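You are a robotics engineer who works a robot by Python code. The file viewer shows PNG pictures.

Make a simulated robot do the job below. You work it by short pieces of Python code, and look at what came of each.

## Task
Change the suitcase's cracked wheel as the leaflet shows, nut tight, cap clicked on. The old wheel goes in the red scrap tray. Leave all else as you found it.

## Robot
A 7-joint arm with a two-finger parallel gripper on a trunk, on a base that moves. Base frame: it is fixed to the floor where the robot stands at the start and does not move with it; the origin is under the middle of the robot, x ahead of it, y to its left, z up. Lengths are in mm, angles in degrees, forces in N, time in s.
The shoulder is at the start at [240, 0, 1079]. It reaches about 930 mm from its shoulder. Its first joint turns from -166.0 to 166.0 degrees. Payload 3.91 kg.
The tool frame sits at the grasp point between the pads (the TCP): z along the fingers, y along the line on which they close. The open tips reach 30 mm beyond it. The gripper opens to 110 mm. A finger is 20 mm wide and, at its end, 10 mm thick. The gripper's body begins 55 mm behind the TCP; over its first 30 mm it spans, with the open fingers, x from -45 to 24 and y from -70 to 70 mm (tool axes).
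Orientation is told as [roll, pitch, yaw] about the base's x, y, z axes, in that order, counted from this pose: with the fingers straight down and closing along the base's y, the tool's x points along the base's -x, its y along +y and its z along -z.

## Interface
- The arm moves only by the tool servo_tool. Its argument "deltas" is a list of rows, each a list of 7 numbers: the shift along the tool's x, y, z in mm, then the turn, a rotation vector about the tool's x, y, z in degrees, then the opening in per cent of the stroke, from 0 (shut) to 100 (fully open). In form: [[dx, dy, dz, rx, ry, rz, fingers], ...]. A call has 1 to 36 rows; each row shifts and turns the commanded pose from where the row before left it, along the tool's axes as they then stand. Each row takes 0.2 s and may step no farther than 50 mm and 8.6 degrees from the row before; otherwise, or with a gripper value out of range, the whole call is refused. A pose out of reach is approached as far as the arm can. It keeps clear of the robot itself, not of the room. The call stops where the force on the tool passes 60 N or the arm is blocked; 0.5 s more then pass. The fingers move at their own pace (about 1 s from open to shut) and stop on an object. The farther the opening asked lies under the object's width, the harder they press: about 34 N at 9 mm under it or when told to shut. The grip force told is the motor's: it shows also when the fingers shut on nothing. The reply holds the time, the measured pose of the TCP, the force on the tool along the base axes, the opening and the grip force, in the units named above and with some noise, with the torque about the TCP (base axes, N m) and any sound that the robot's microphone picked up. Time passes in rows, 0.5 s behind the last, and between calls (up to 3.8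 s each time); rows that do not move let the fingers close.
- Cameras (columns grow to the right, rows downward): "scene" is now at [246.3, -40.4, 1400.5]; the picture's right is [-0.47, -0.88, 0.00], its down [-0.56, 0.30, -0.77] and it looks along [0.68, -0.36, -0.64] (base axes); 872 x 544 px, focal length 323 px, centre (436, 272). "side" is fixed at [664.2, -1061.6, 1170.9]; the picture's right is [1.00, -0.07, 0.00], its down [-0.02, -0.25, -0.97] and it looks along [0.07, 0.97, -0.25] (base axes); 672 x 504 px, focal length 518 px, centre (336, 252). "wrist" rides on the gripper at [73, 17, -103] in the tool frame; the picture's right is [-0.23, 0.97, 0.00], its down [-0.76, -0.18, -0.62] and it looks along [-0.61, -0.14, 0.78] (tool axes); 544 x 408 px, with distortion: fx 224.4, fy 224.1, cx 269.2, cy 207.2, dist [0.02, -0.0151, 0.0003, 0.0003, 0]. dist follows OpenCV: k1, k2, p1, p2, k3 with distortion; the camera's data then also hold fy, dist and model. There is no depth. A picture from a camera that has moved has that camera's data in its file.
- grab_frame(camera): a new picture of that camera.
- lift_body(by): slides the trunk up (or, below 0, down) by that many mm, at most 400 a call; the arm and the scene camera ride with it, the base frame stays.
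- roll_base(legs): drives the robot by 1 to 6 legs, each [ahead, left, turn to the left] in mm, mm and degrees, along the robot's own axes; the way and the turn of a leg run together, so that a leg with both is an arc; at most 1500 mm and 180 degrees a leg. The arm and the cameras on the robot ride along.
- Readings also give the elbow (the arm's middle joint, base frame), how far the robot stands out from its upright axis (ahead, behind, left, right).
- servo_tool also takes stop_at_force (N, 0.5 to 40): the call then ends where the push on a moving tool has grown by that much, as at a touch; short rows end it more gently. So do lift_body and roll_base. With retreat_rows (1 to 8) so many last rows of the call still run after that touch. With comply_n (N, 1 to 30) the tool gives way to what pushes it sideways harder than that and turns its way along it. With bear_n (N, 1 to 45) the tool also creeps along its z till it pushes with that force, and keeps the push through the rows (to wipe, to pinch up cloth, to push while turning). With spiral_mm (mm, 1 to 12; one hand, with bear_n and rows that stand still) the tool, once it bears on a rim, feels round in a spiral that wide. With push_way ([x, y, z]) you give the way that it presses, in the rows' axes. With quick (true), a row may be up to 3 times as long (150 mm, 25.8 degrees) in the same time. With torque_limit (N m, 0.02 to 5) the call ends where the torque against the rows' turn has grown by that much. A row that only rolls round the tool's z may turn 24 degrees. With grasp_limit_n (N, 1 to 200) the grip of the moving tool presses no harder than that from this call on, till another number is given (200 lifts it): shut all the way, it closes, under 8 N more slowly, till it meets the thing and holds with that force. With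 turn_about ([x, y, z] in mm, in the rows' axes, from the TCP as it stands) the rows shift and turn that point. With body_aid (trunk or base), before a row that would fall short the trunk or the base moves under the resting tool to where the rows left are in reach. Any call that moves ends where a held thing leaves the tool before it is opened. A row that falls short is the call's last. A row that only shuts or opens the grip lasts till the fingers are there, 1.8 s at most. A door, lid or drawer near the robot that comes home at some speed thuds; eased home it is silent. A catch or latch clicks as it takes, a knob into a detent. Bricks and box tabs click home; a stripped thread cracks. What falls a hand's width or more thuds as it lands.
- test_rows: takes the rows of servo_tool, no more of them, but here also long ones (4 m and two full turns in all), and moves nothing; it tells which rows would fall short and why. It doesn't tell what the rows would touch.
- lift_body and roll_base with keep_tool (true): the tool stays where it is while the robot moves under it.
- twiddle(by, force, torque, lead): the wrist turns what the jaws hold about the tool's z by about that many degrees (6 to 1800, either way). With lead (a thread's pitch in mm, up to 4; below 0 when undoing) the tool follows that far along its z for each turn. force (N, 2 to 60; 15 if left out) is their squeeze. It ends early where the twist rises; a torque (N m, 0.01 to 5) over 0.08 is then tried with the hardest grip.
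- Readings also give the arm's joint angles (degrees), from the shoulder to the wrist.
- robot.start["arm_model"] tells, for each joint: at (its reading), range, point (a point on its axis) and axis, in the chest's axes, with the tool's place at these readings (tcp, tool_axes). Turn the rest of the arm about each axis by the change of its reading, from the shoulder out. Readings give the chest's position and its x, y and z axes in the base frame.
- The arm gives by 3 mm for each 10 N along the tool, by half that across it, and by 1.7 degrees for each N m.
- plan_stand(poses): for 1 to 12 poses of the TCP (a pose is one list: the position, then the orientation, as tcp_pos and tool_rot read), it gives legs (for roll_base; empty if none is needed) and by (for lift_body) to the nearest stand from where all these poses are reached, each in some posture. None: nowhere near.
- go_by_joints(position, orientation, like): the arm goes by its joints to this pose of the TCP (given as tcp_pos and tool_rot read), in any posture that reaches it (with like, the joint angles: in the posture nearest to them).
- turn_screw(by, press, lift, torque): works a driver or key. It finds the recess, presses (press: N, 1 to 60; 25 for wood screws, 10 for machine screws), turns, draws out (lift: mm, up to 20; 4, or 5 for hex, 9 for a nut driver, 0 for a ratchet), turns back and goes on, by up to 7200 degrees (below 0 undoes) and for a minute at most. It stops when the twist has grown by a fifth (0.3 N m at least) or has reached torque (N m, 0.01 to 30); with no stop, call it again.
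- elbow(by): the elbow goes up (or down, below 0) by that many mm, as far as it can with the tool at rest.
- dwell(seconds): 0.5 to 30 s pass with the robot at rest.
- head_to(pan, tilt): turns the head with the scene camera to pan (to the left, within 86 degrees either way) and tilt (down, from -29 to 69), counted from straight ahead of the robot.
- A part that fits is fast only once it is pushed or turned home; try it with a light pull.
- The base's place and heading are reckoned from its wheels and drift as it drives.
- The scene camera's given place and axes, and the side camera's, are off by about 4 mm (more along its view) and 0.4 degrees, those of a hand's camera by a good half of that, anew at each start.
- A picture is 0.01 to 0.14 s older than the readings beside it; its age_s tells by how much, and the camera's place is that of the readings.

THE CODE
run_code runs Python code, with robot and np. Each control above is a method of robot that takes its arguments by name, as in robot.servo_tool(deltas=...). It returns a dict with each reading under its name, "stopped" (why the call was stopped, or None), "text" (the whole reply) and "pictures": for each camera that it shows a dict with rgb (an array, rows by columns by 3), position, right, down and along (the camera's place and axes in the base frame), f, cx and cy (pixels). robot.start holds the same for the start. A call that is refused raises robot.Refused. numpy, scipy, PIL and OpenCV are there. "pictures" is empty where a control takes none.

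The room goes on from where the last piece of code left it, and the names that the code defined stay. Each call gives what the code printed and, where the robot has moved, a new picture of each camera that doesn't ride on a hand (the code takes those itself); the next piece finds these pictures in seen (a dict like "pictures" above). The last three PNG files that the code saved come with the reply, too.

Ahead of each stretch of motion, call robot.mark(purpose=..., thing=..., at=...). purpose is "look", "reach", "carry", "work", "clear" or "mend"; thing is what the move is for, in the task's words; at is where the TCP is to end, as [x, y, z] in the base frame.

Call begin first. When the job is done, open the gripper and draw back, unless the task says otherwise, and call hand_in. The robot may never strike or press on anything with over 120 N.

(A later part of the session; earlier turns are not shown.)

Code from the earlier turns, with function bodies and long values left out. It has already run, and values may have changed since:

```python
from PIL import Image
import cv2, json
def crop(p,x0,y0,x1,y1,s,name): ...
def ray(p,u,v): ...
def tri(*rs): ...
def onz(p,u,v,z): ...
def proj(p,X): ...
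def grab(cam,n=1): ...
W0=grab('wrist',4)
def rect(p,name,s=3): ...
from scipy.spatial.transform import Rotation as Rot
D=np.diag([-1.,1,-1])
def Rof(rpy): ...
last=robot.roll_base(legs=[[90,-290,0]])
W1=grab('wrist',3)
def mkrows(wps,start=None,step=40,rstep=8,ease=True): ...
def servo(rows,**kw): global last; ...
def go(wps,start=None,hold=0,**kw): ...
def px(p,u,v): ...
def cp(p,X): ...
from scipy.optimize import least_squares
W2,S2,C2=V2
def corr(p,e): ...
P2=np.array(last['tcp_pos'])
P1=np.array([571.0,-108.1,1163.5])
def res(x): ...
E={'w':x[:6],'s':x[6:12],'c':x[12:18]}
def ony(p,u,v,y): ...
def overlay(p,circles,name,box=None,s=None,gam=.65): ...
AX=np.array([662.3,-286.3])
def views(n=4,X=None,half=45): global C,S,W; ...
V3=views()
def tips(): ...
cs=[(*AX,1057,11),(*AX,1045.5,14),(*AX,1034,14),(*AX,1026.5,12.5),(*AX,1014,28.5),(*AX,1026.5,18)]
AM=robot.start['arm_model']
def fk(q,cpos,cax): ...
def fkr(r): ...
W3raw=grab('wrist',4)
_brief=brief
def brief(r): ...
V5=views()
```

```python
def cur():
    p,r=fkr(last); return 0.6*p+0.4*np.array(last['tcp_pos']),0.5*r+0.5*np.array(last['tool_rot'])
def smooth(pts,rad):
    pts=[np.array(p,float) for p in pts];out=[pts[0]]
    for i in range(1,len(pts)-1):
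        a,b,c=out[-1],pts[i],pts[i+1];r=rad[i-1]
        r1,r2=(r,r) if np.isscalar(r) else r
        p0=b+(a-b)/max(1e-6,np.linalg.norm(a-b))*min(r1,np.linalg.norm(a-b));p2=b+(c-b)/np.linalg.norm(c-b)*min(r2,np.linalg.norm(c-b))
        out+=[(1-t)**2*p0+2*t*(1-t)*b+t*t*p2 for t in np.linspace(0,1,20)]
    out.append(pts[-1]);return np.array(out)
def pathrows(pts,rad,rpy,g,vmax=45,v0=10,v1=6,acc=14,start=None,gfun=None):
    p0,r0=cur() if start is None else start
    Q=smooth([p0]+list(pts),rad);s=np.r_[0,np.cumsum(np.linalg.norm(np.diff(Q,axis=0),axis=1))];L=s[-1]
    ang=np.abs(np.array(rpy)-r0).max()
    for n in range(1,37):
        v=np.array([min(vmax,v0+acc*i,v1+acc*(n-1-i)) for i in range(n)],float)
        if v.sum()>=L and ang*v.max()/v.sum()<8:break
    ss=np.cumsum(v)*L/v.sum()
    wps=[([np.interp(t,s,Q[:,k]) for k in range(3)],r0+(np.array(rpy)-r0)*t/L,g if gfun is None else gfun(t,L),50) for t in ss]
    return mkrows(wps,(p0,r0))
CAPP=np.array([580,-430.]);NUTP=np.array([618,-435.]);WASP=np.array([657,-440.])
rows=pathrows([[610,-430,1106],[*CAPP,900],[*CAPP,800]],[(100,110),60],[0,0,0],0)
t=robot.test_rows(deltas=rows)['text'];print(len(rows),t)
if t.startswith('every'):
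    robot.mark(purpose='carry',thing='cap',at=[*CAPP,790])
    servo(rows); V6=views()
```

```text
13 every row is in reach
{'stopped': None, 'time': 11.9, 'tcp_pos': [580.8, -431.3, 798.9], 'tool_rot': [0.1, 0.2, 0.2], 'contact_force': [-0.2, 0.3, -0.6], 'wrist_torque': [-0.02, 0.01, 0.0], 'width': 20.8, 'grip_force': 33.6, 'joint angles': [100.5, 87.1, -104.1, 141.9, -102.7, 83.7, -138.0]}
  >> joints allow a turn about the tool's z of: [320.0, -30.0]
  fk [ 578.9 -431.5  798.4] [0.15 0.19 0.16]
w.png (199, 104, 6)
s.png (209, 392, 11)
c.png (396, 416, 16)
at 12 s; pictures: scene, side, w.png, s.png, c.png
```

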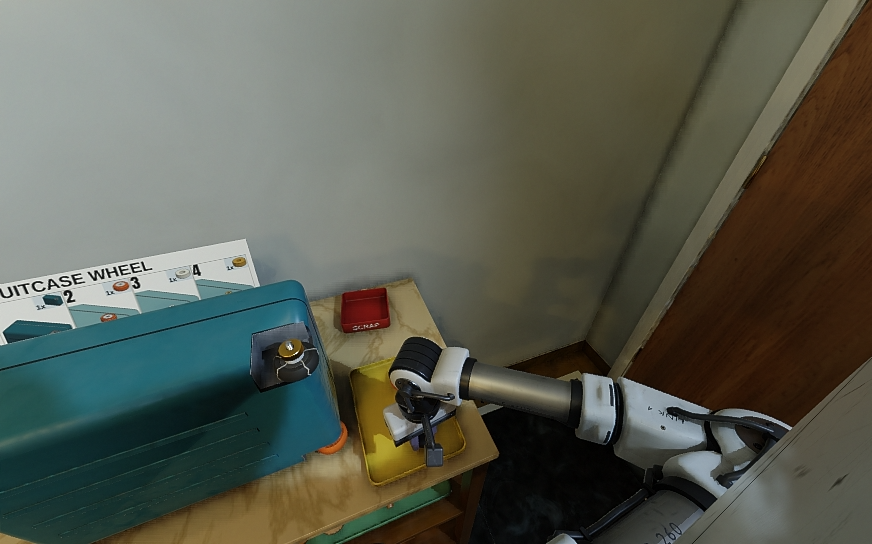

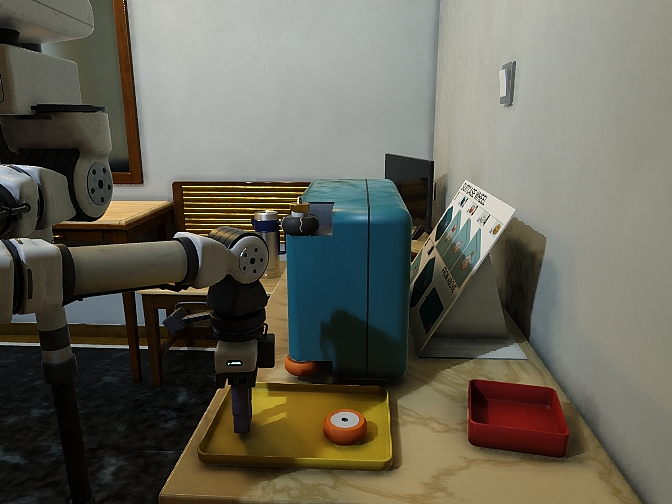

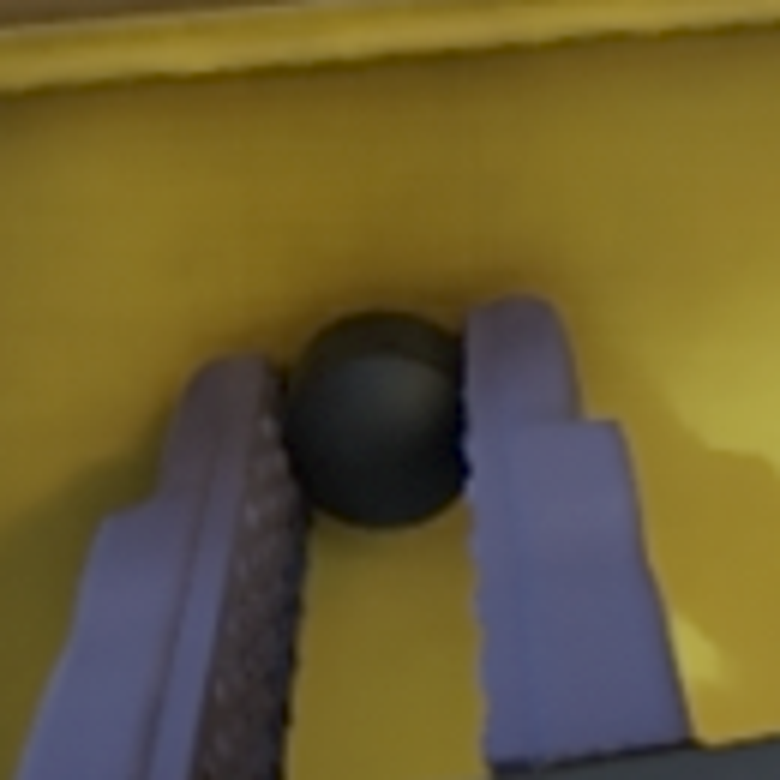

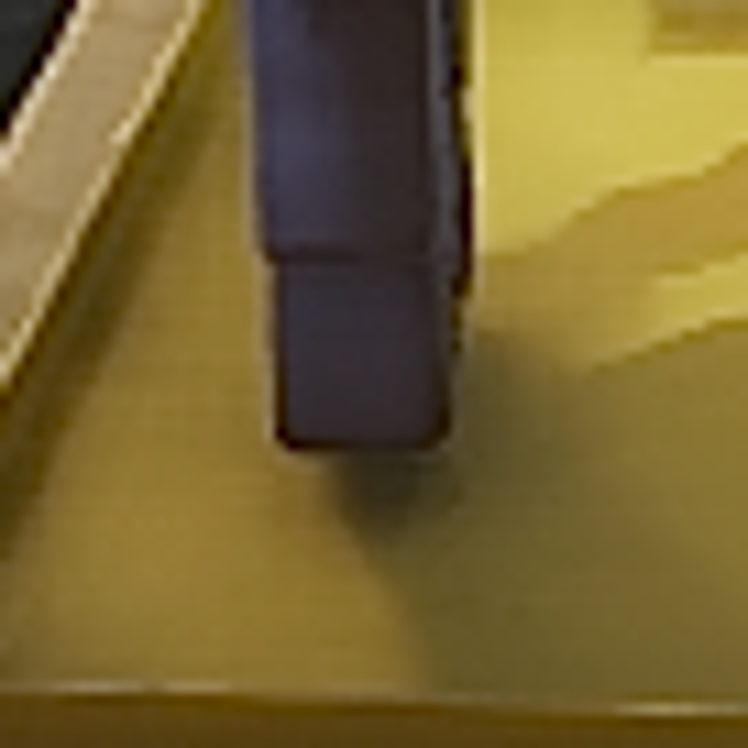

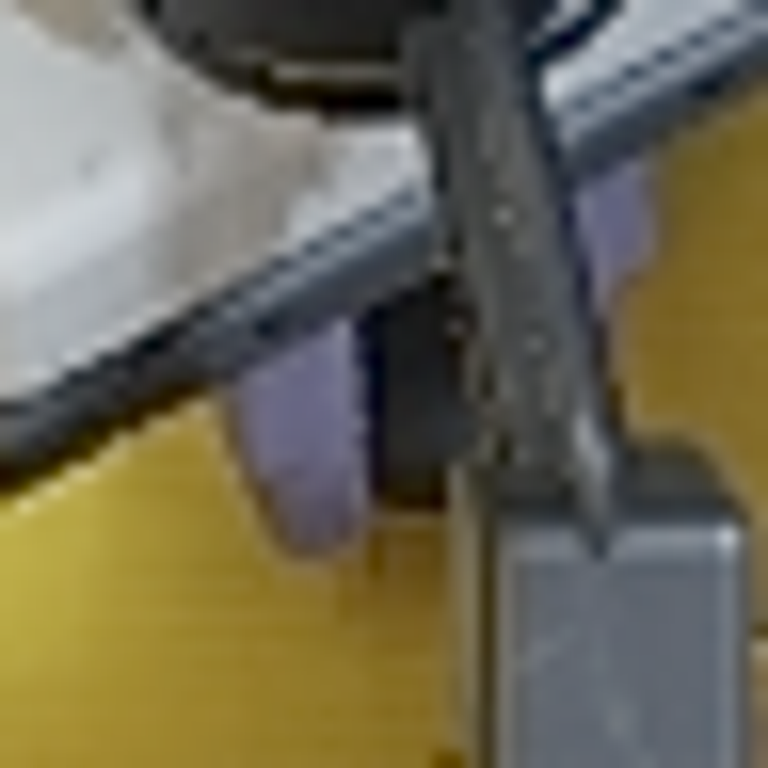

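```python
servo([[0,0,3,0,0,0,0]]+[[0,0,1.5,0,0,0,0]]*9,stop_at_force=2.5)
```

```text
{'stopped': "stopped in row 5: the force on the tool changed by as much as was asked; the commanded pose now lies on the row's line, as far along as the tool got", 'time': 13.4, 'tcp_pos': [580.6, -431.2, 794.1], 'tool_rot': [0.1, 0.2, 0.2], 'contact_force': [0.6, -0.1, -0.2], 'wrist_torque': [-0.01, 0.0, 0.0], 'width': 20.8, 'grip_force': 33.8, 'joint angles': [100.4, 86.9, -105.0, 141.7, -103.6, 83.2, -137.9]}
  >> joints allow a turn about the tool's z of: [320.0, -30.0]
  >> stopped in row 5: the force on the tool changed by as much as was asked; the commanded pose now lies on the row's line, as far along as the tool got
  fk [ 579.3 -431.4  793.4] [0.14 0.09 0.12]
at 13 s; pictures: scene, side
```

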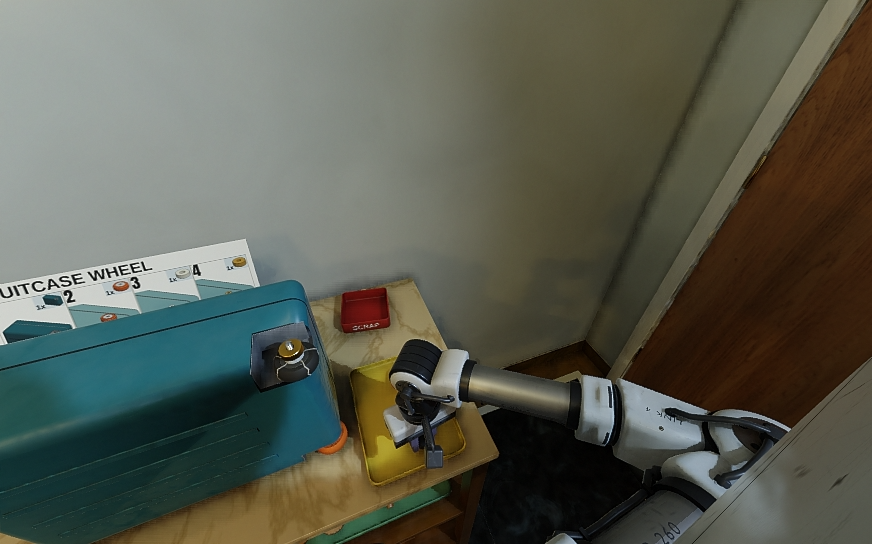

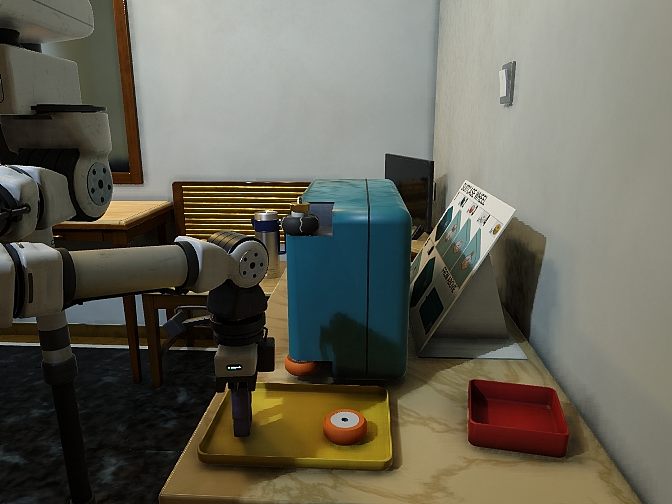

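```python
CAP_SET=cur()[0];print(CAP_SET)
V7=views()
def topview(p,c,z,half,s,name=None,gam=.65):
    n=int(2*half*s);g=(np.arange(n)+.5)/s-half
    X,Y=np.meshgrid(c[0]+g,c[1]-g)   # right=+x, up=+y
    uv=proj(p,np.c_[X.ravel(),Y.ravel(),np.full(X.size,z)]).astype(np.float32)
    im=cv2.remap(p['rgb'],uv[:,0].reshape(n,n),uv[:,1].reshape(n,n),cv2.INTER_CUBIC)
    im=(255*(im/255.)**gam).astype(np.uint8)
    if name: 
        j=im.copy();cv2.drawMarker(j,(n//2,n//2),(255,0,0),cv2.MARKER_CROSS,20,1);Image.fromarray(j).save(name)
    return im
a=topview(V5[0],AX,1045,20,15);b=topview(V3[0],AX,1045,20,15);Image.fromarray(np.hstack([a,b])).save('c.png')
```

```text
[ 579.82 -431.32  793.68]
w.png (199, 104, 6)
s.png (209, 395, 11)
c.png (396, 417, 16)
at 13 s; pictures: w.png, s.png, c.png
```

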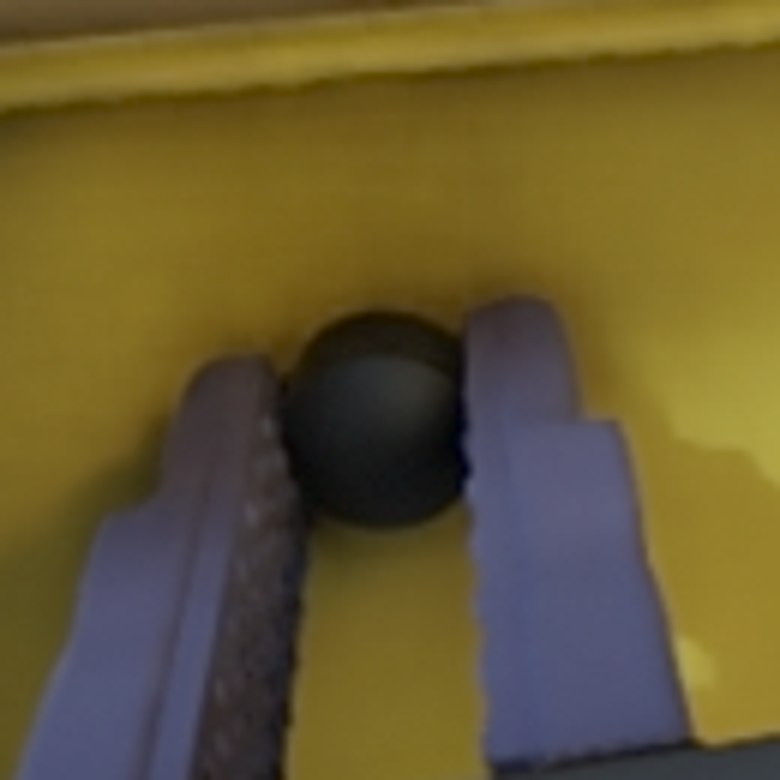

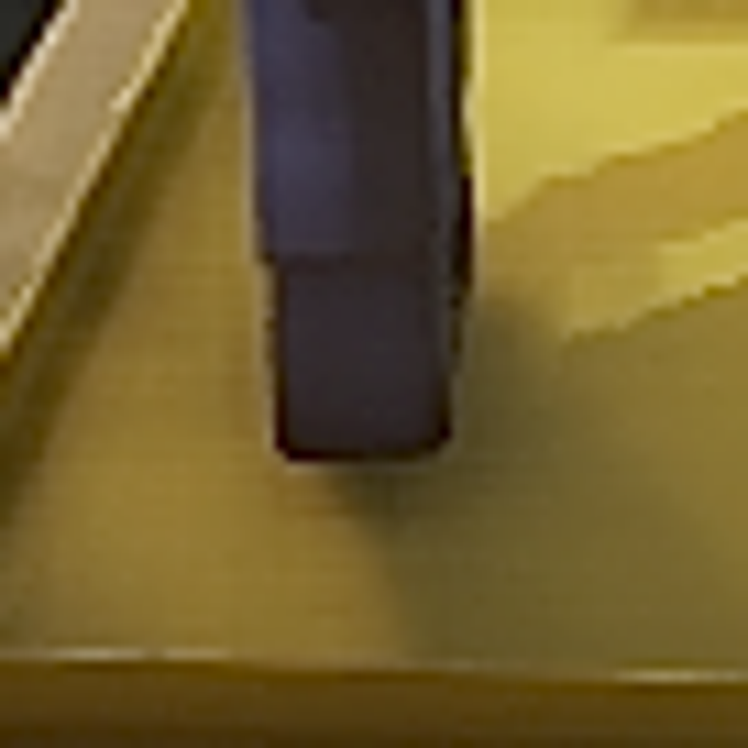

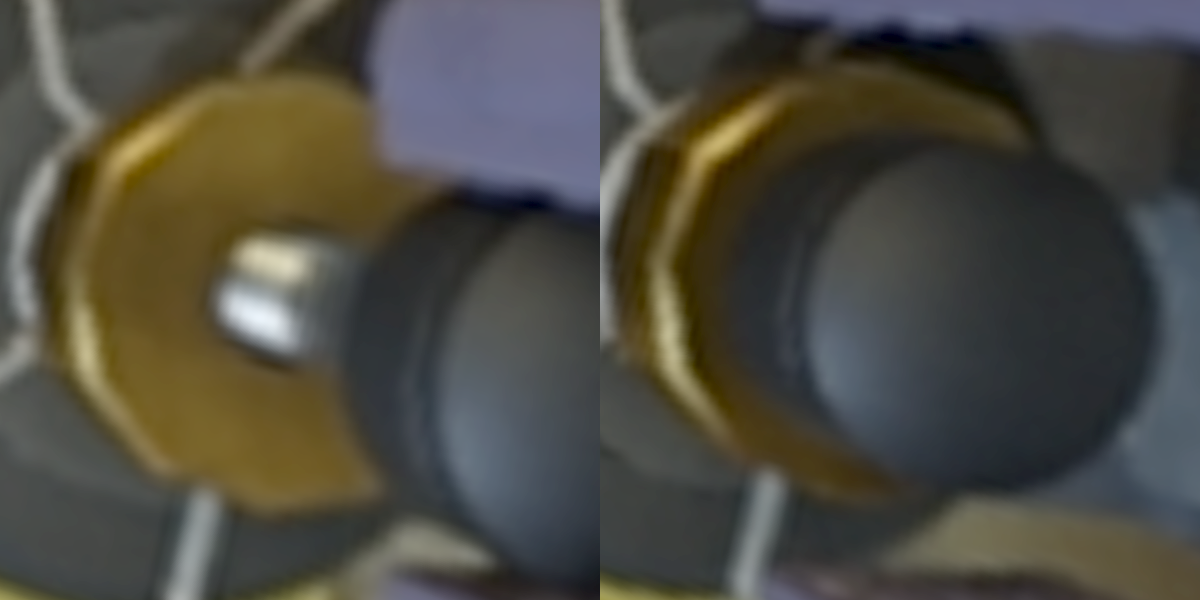

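```python
AX=np.array([661.6,-285.4])
robot.mark(purpose='clear',thing='cap',at=[*CAP_SET[:2],830])
servo([[0,0,0,0,0,0,42/1.1]])
V8=views()
robot.mark(purpose='reach',thing='nut',at=[*AX,1065])
rows=pathrows([[*CAP_SET[:2],900],[615,-410,1125],[*AX,1125],[*AX,1076]],[50,(90,70),(50,30)],[0,0,-20],42)
t=robot.test_rows(deltas=rows)['text'];print(len(rows),t)
if t.startswith('every'):
    servo(rows); V9=views(); tips()
    a=topview(W,AX,1045,20,15,'c.png')
```

```text
{'stopped': None, 'time': 14.2, 'tcp_pos': [580.6, -431.2, 794.1], 'tool_rot': [0.1, 0.2, 0.2], 'contact_force': [-0.5, -0.4, 0.3], 'wrist_torque': [0.03, -0.02, 0.01], 'width': 41.8, 'grip_force': 0.0, 'joint angles': [100.4, 86.9, -105.0, 141.7, -103.6, 83.2, -137.9]}
  >> mean force: [-0.06, -0.22, -0.05]
  >> joints allow a turn about the tool's z of: [320.0, -30.0]
  fk [ 579.2 -431.4  793.4] [0.14 0.09 0.11]
w.png (199, 104, 6)
s.png (209, 395, 11)
c.png (396, 417, 16)
14 every row is in reach
{'stopped': None, 'time': 17.4, 'tcp_pos': [660.7, -284.5, 1076.1], 'tool_rot': [-0.3, 0.0, -20.1], 'contact_force': [0.3, 0.0, 0.2], 'wrist_torque': [0.02, -0.02, -0.01], 'width': 41.8, 'grip_force': 0.0, 'joint angles': [69.0, 110.3, -64.4, 125.6, -58.6, 97.6, -96.9]}
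  >> joints allow a turn about the tool's z of: [40.0, -80.0]
  fk [ 660.7 -284.2 1076.6] [ -0.29  -0.06 -20.07]
w.png (196, 101, 6)
s.png (268, 175, 13)
c.png (255, 315, 11)
[10, -20.9, 30] [[188. 376.]] [[255. 384.]] [[541. 404.]]
[-10, -20.9, 30] [[245. 523.]] [[422. 392.]] [[568. 272.]]
[10, 20.9, 30] [[561. 296.]] [[382. 330.]] [[175. 447.]]
at 17 s; pictures: scene, side, w.png, s.png, c.png
```

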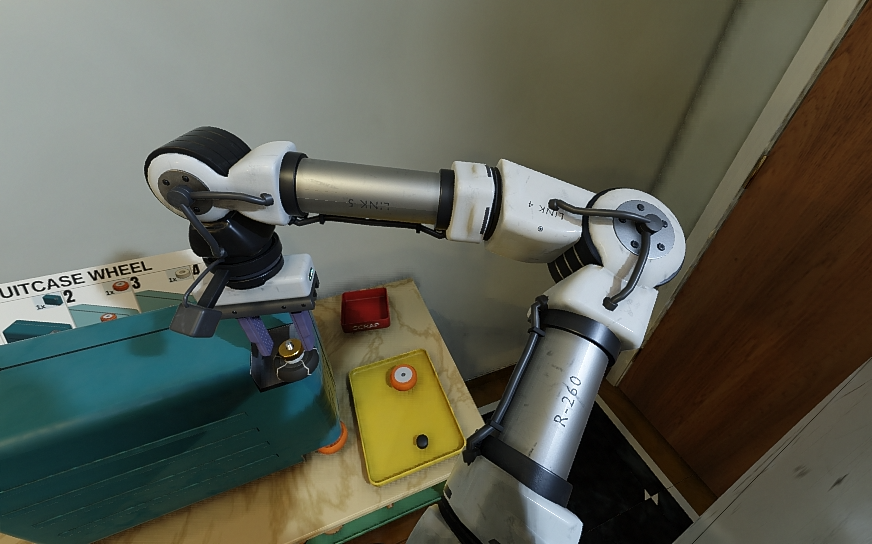

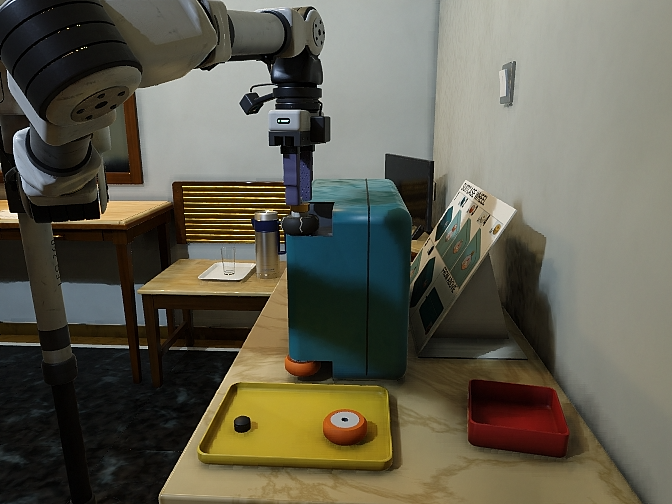

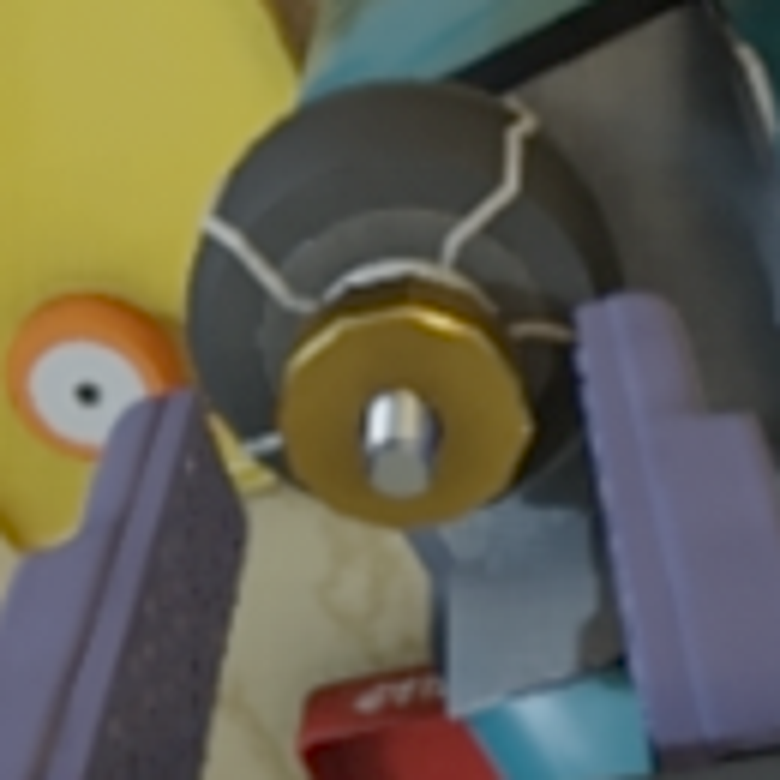

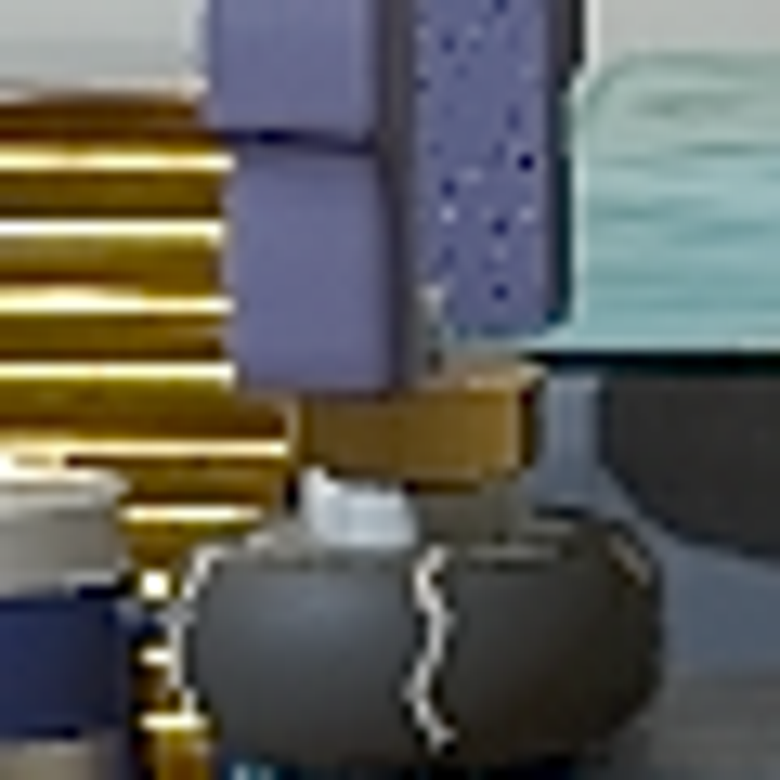

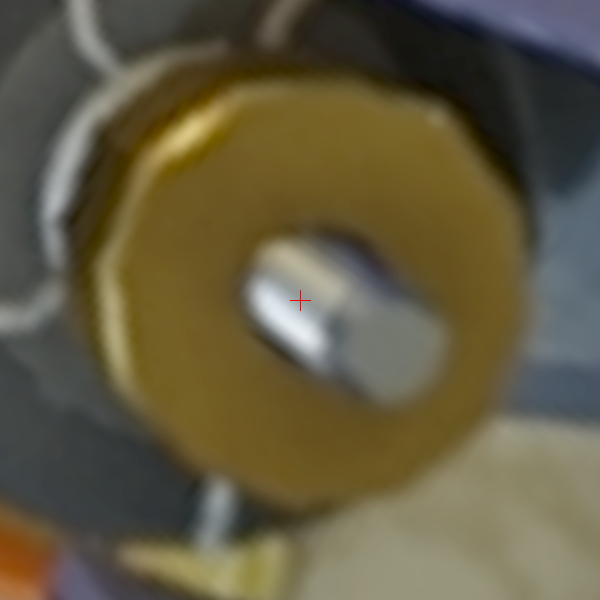

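```python
A0=np.array([[-0.2265,0.9740,0],[-0.7617,-0.1772,-0.6232],[-0.607,-0.1412,0.782]]).T
u,_,vt=np.linalg.svd(A0);A0=u@vt
WT0=dict(W0);WT0.update(position=np.array([73.,17,-103]),right=A0[:,0],down=A0[:,1],along=A0[:,2])
fo=[]
def addf(w,cr,a,b,c):
    for t,uv in (([10,-w/2,30],a),([-10,-w/2,30],b),([10,w/2,30],c)):
        if uv: fo.append((t,(cr[0]+uv[0]/cr[2]-.5,cr[1]+uv[1]/cr[2]-.5)))
addf(50.1,(187,86,5),(180,407),(226,522),(557,322));addf(35.8,(198,102,6),(212,375),(260,518),(537,307))
addf(20.8,(197,101,6),(281,373),None,(473,325));addf(41.8,(196,101,6),(195,388),(248,527),(577,305));addf(110.1,(0,0,2),(364,351),(388,393),(692,282))
def res(e): return np.r_[np.concatenate([(proj(corr(WT0,e),t)[0]-uv)/.7 for t,uv in fo]),e[:3]/2.5,(e[3:]-E['w'][3:])/.2]
sol=least_squares(res,E['w']);print(sol.x.round(2),sol.fun.round(1));EW=sol.x;WT=corr(WT0,EW)
def wcam(rgb,pose=None):
    p,r=cur() if pose is None else pose;R=Rof(r);q=dict(WT);q['rgb']=rgb
    q['position']=p+R@WT['position']
    for k in('right','down','along'):q[k]=R@WT[k]
    return q
print(cur())
a=topview(wcam(V9[0]['rgb']),AX,1045,20,15)
b=topview(wcam(V5[0]['rgb'],(np.array([662.2,-285.4,1105.7]),[.1,.05,.2])),AX,1045,20,15)
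c=topview(wcam(V3[0]['rgb'],(np.array([662.2,-285.4,1076.4]),[.1,.15,.2])),AX,1045,20,15)
def ring(im,r,s=15):
    im=im.copy();n=im.shape[0]
    for rr in np.atleast_1d(r):
        for t in np.arange(0,360,7.5): cv2.circle(im,(int(n/2+rr*s*np.cos(np.radians(t))),int(n/2+rr*s*np.sin(np.radians(t)))),1,(0,255,0),-1)
    cv2.drawMarker(im,(n//2,n//2),(255,0,0),cv2.MARKER_CROSS,20,1);return im
Image.fromarray(np.hstack([ring(x,[14.5,4.5]) for x in (a,b,c)])).save('c.png')
print(proj(V9[1],cur()[0]+Rof(cur()[1])@np.array([10,-30,28]))-[268,175], proj(V9[1],cur()[0]+Rof(cur()[1])@np.array([-10,29,28]))-[268,175])
```

```text
[ 4.22 -0.78 -1.36 -0.26  0.09 -0.28] [ 0.1 -1.4  0.8  0.3 -0.8  0.5 -0.1 -0.3  1.4  0.7 -1.1 -0.1  0.5 -1.7
 -0.9  0.5  0.7 -0.7  1.4  1.1 -1.1  0.4 -0.8 -0.7 -0.   2.2  0.7 -0.6
  1.7 -0.3 -0.5 -0.3  0.7 -0.6]
(array([ 660.7 , -284.32, 1076.4 ]), array([ -0.295,  -0.03 , -20.085]))
[[16.81820174 28.40231095]] [[42.85098955 23.13556642]]
at 17 s; pictures: c.png
```

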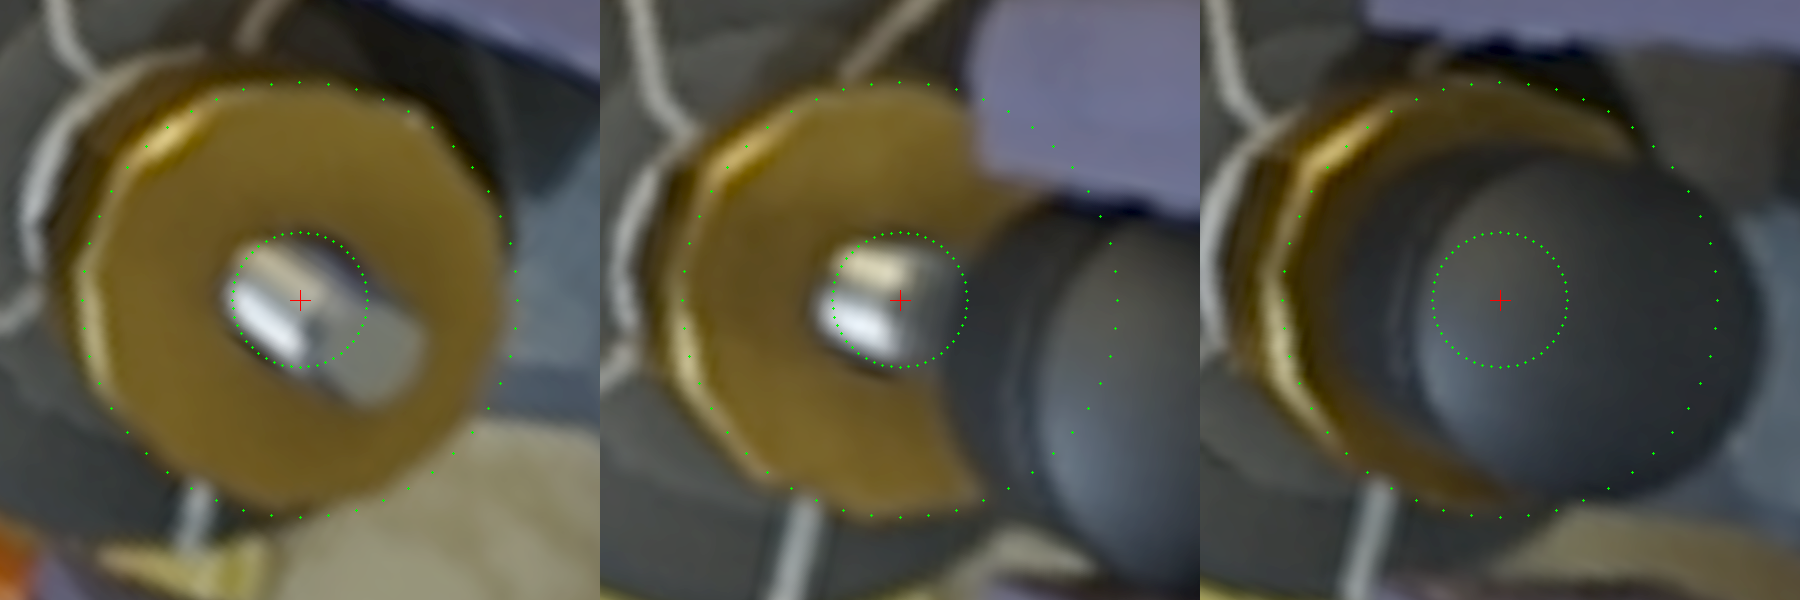

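```python
AX=np.array([661.5,-285.4])
def goc(wps,hold=0,**kw): return go(wps,start=cur(),hold=hold,**kw)
goc([([*AX,1064.8],[0,0,-20],37,6)])
S10=grab('side',4);W10=wcam(grab('wrist',3)['rgb'])
robot.mark(purpose='work',thing='nut',at=[*AX,1075])
last=robot.twiddle(by=-360,force=25,torque=1.0,lead=-1.5);brief(last)
V11=views()
a=topview(W10,AX,1044,20,15);b=topview(wcam(W['rgb']),AX,1045.5,20,15)
Image.fromarray(np.hstack([ring(x,[14.5,4.5]) for x in (a,b)])).save('c.png')
```

```text
{'stopped': None, 'time': 18.3, 'tcp_pos': [661.8, -285.6, 1063.9], 'tool_rot': [0.2, -0.1, -20.0], 'contact_force': [0.7, 0.1, -0.4], 'wrist_torque': [0.0, 0.04, 0.0], 'width': 37.1, 'grip_force': 0.0, 'joint angles': [69.3, 109.2, -65.6, 126.7, -60.0, 96.4, -96.8]}
  >> joints allow a turn about the tool's z of: [40.0, -80.0]
  fk [ 661.7 -285.  1064.5] [  0.26  -0.05 -20.12]
{'stopped': None, 'time': 51.4, 'tcp_pos': [663.7, -285.5, 1067.1], 'tool_rot': [0.8, -0.5, 40.6], 'contact_force': [0.4, 0.6, 1.2], 'wrist_torque': [-0.01, -0.01, 0.04], 'width': 44.5, 'grip_force': 0.2, 'joint angles': [62.8, 96.6, -59.3, 126.1, -64.9, 109.1, -151.1]}
  >> mean force: [-0.54, 0.27, -2.76]
  >> fingers rolled: -360.0
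  >> strokes: 6
  fk [ 663.4 -285.9 1066.5] [ 0.81 -0.57 40.48]
w.png (200, 106, 6)
s.png (270, 181, 13)
c.png (257, 317, 11)
at 51 s; pictures: scene, side, w.png, s.png, c.png
```

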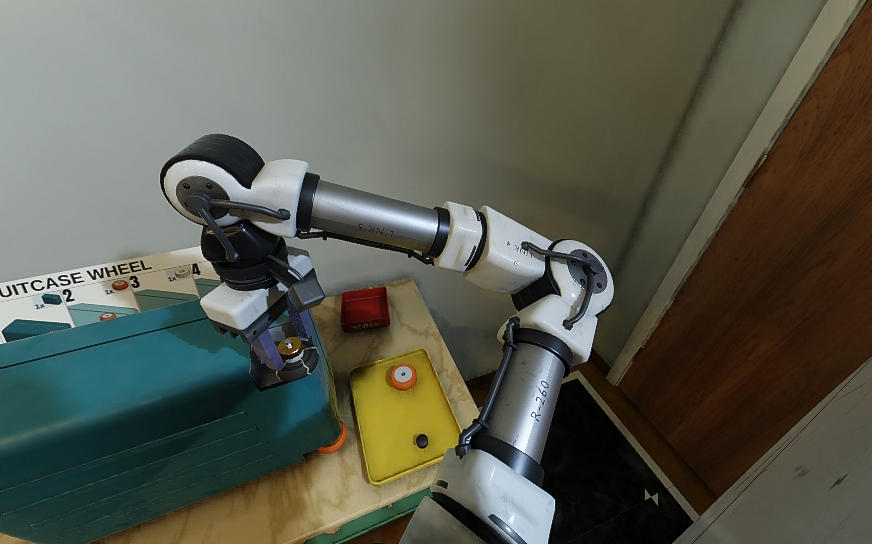

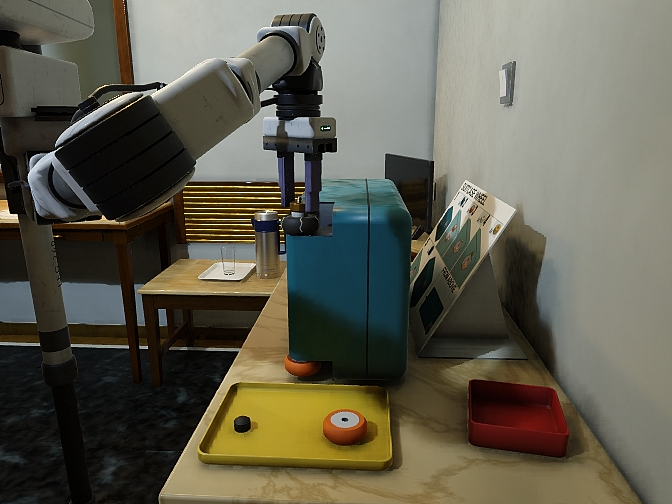

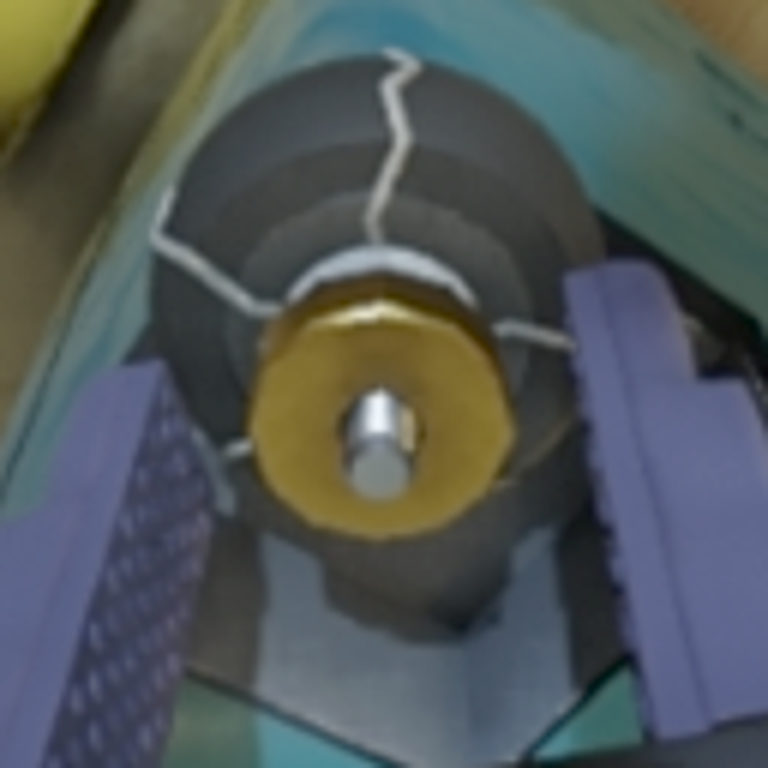

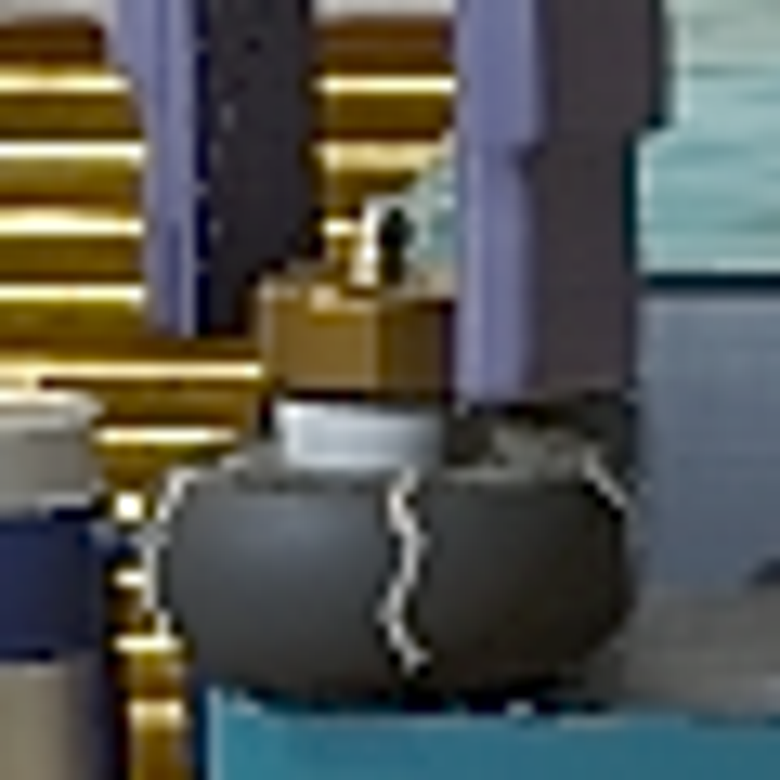

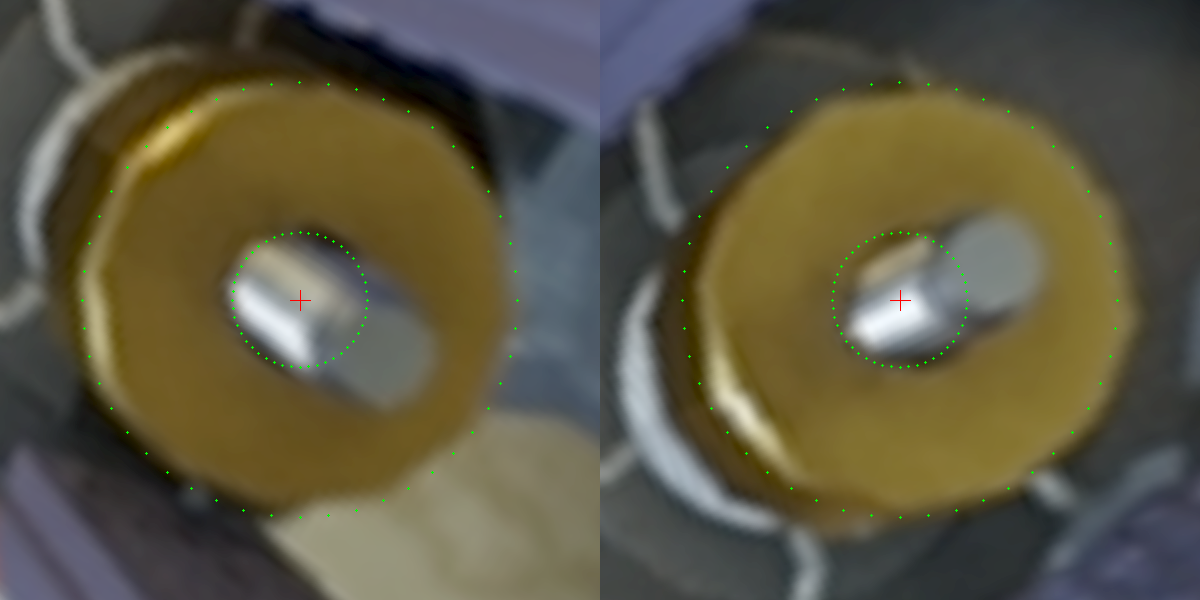

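```python
def side_strip(ps,box,s,name):
    ims=[np.array(Image.fromarray((255*(p['rgb']/255.)**.65).astype(np.uint8)).crop(box).resize(((box[2]-box[0])*s,(box[3]-box[1])*s),Image.BICUBIC)) for p in ps]
    Image.fromarray(np.hstack(ims)).save(name)
side_strip([V5[1],V11[1]],(284,190,316,224),20,'s.png')
side_strip([V7[2],V11[2]],(274,332,310,370),18,'c.png')
side_strip([W10,V11[0]],(235,145,295,205),11,'w.png')
for p in (V5[1],V11[1]): print(p['rgb'][200:220,293:297,2].mean(1).round());print(p['rgb'][200:220,293:297,0].mean(1).round())
```

```text
[ 27.   0.  85.  62. 118.  38.   0.  13.  14.  16.  18.  12. 132. 188.
 175. 169. 176.  72.  52.  61.]
[111.  33. 142. 128. 200. 113.  68.  76.  75.  75.  69.  40. 132. 171.
 154. 149. 161.  66.  51.  55.]
[ 11.  14.   9.  50.  50.   2.  14.  15.  15.  18.  33.   0. 149. 185.
 170. 161. 177.  68.  41.  60.]
[ 46.  48.  56. 115. 129.  78.  82.  80.  80.  78.  78.   4. 140. 165.
 148. 140. 160.  60.  38.  53.]
at 51 s; pictures: s.png, c.png, w.png
```

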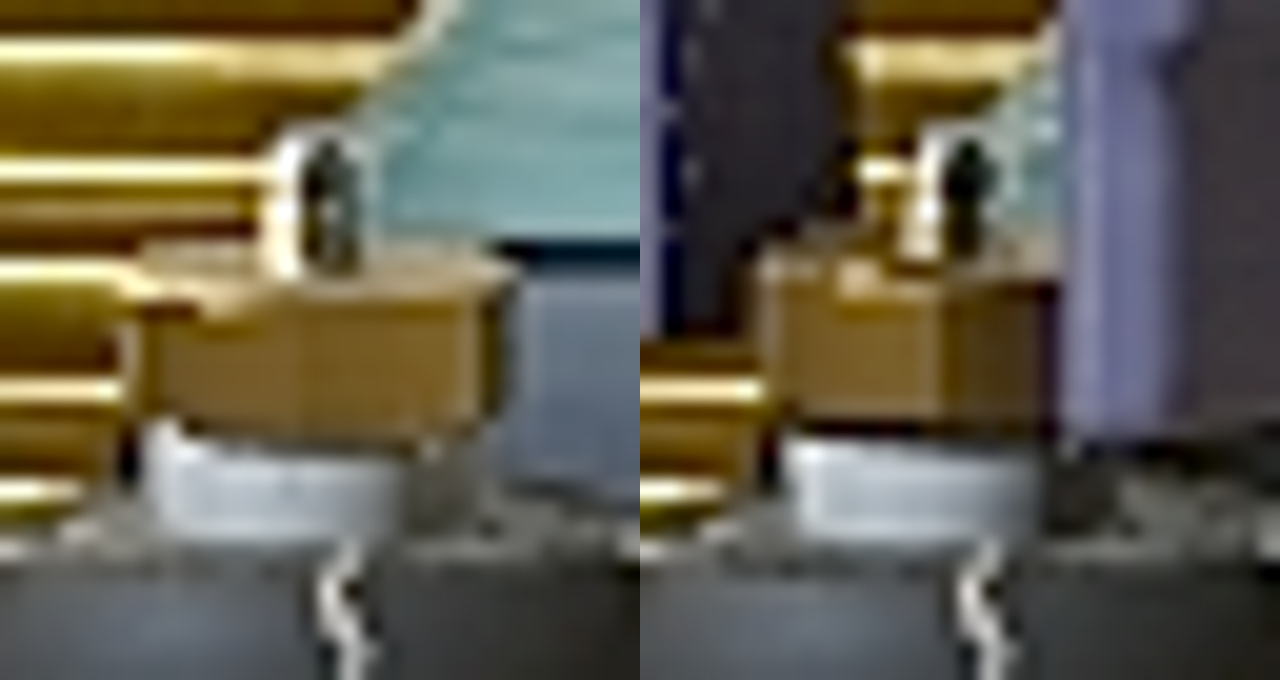

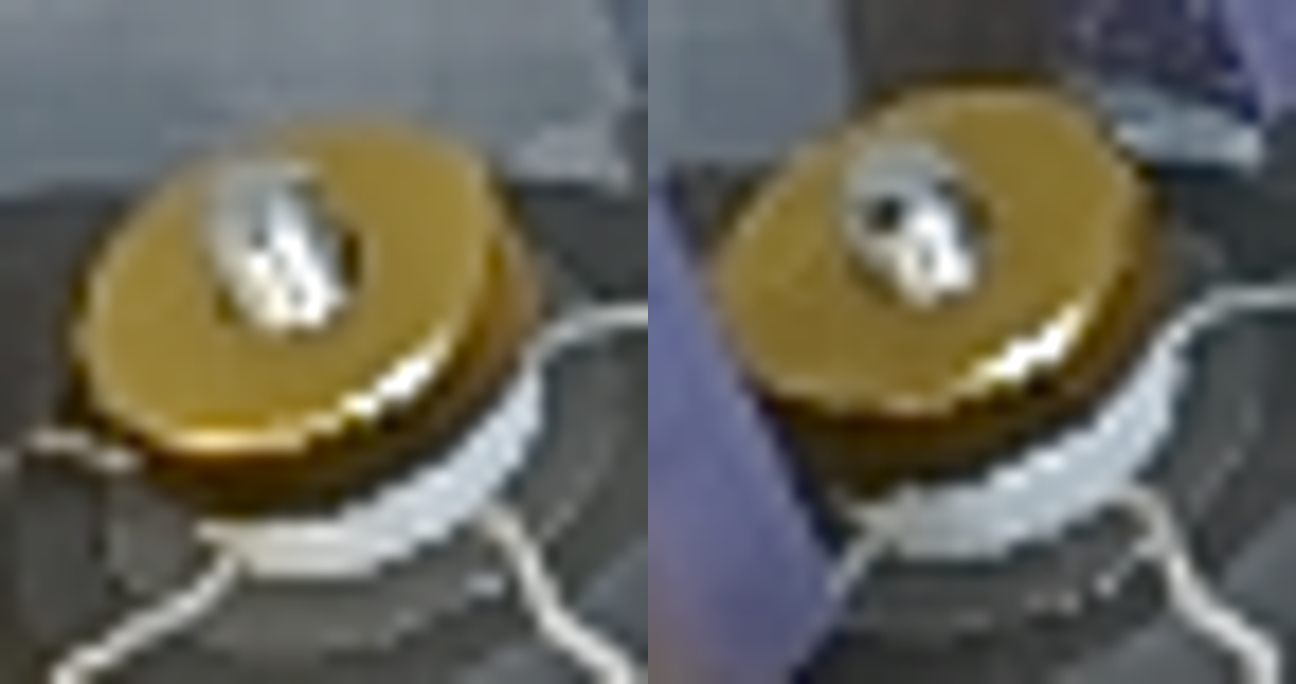

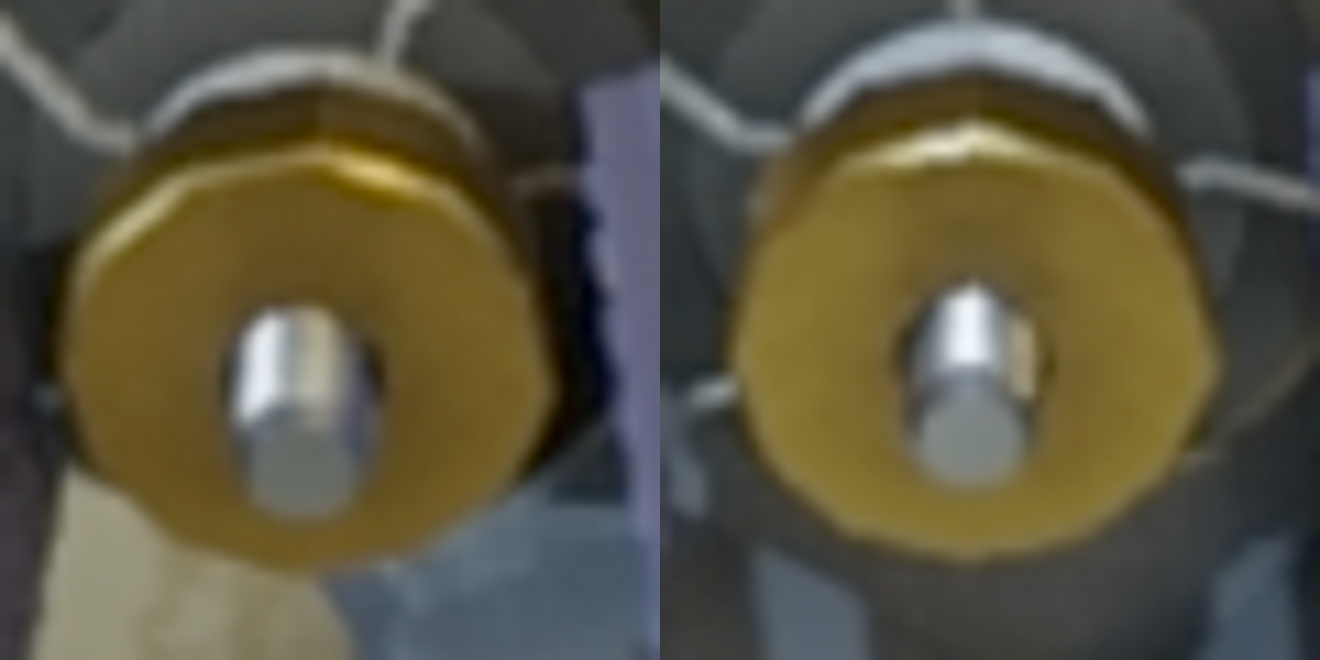

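```python
goc([([*AX,1066.3],[0,0,-20],40)])
print(cur())
if np.linalg.norm(cur()[0][:2]-AX)<1.3:
    last=robot.twiddle(by=-1080,force=25,torque=1.0,lead=-1.5);brief(last)
V12=views()
```

```text
{'stopped': None, 'time': 53.5, 'tcp_pos': [659.9, -286.9, 1066.8], 'tool_rot': [0.0, -0.1, -20.1], 'contact_force': [-0.4, -1.0, 0.4], 'wrist_torque': [-0.02, 0.04, -0.02], 'width': 40.5, 'grip_force': 0.0, 'joint angles': [69.9, 110.4, -65.4, 126.8, -59.1, 95.9, -97.3]}
  >> joints allow a turn about the tool's z of: [30.0, -80.0]
  fk [ 660.6 -285.1 1067. ] [  0.02  -0.16 -19.96]
(array([ 660.32, -285.82, 1066.92]), array([ 1.000e-02, -1.300e-01, -2.003e+01]))
{'stopped': None, 'time': 114.2, 'tcp_pos': [662.0, -285.9, 1070.4], 'tool_rot': [-0.8, 0.5, 41.3], 'contact_force': [-0.7, 0.4, 0.0], 'wrist_torque': [0.03, -0.02, -0.01], 'width': 44.6, 'grip_force': 0.0, 'joint angles': [61.6, 96.8, -58.9, 126.1, -65.3, 110.9, -150.7]}
  >> mean force: [-0.71, 0.0, -2.18]
  >> fingers rolled: -660.0
  >> strokes: 11
  fk [ 661.9 -286.1 1071.7] [-0.68  0.48 41.19]
w.png (199, 104, 6)
s.png (269, 179, 13)
c.png (258, 316, 11)
at 114 s; pictures: scene, side, w.png, s.png, c.png
```

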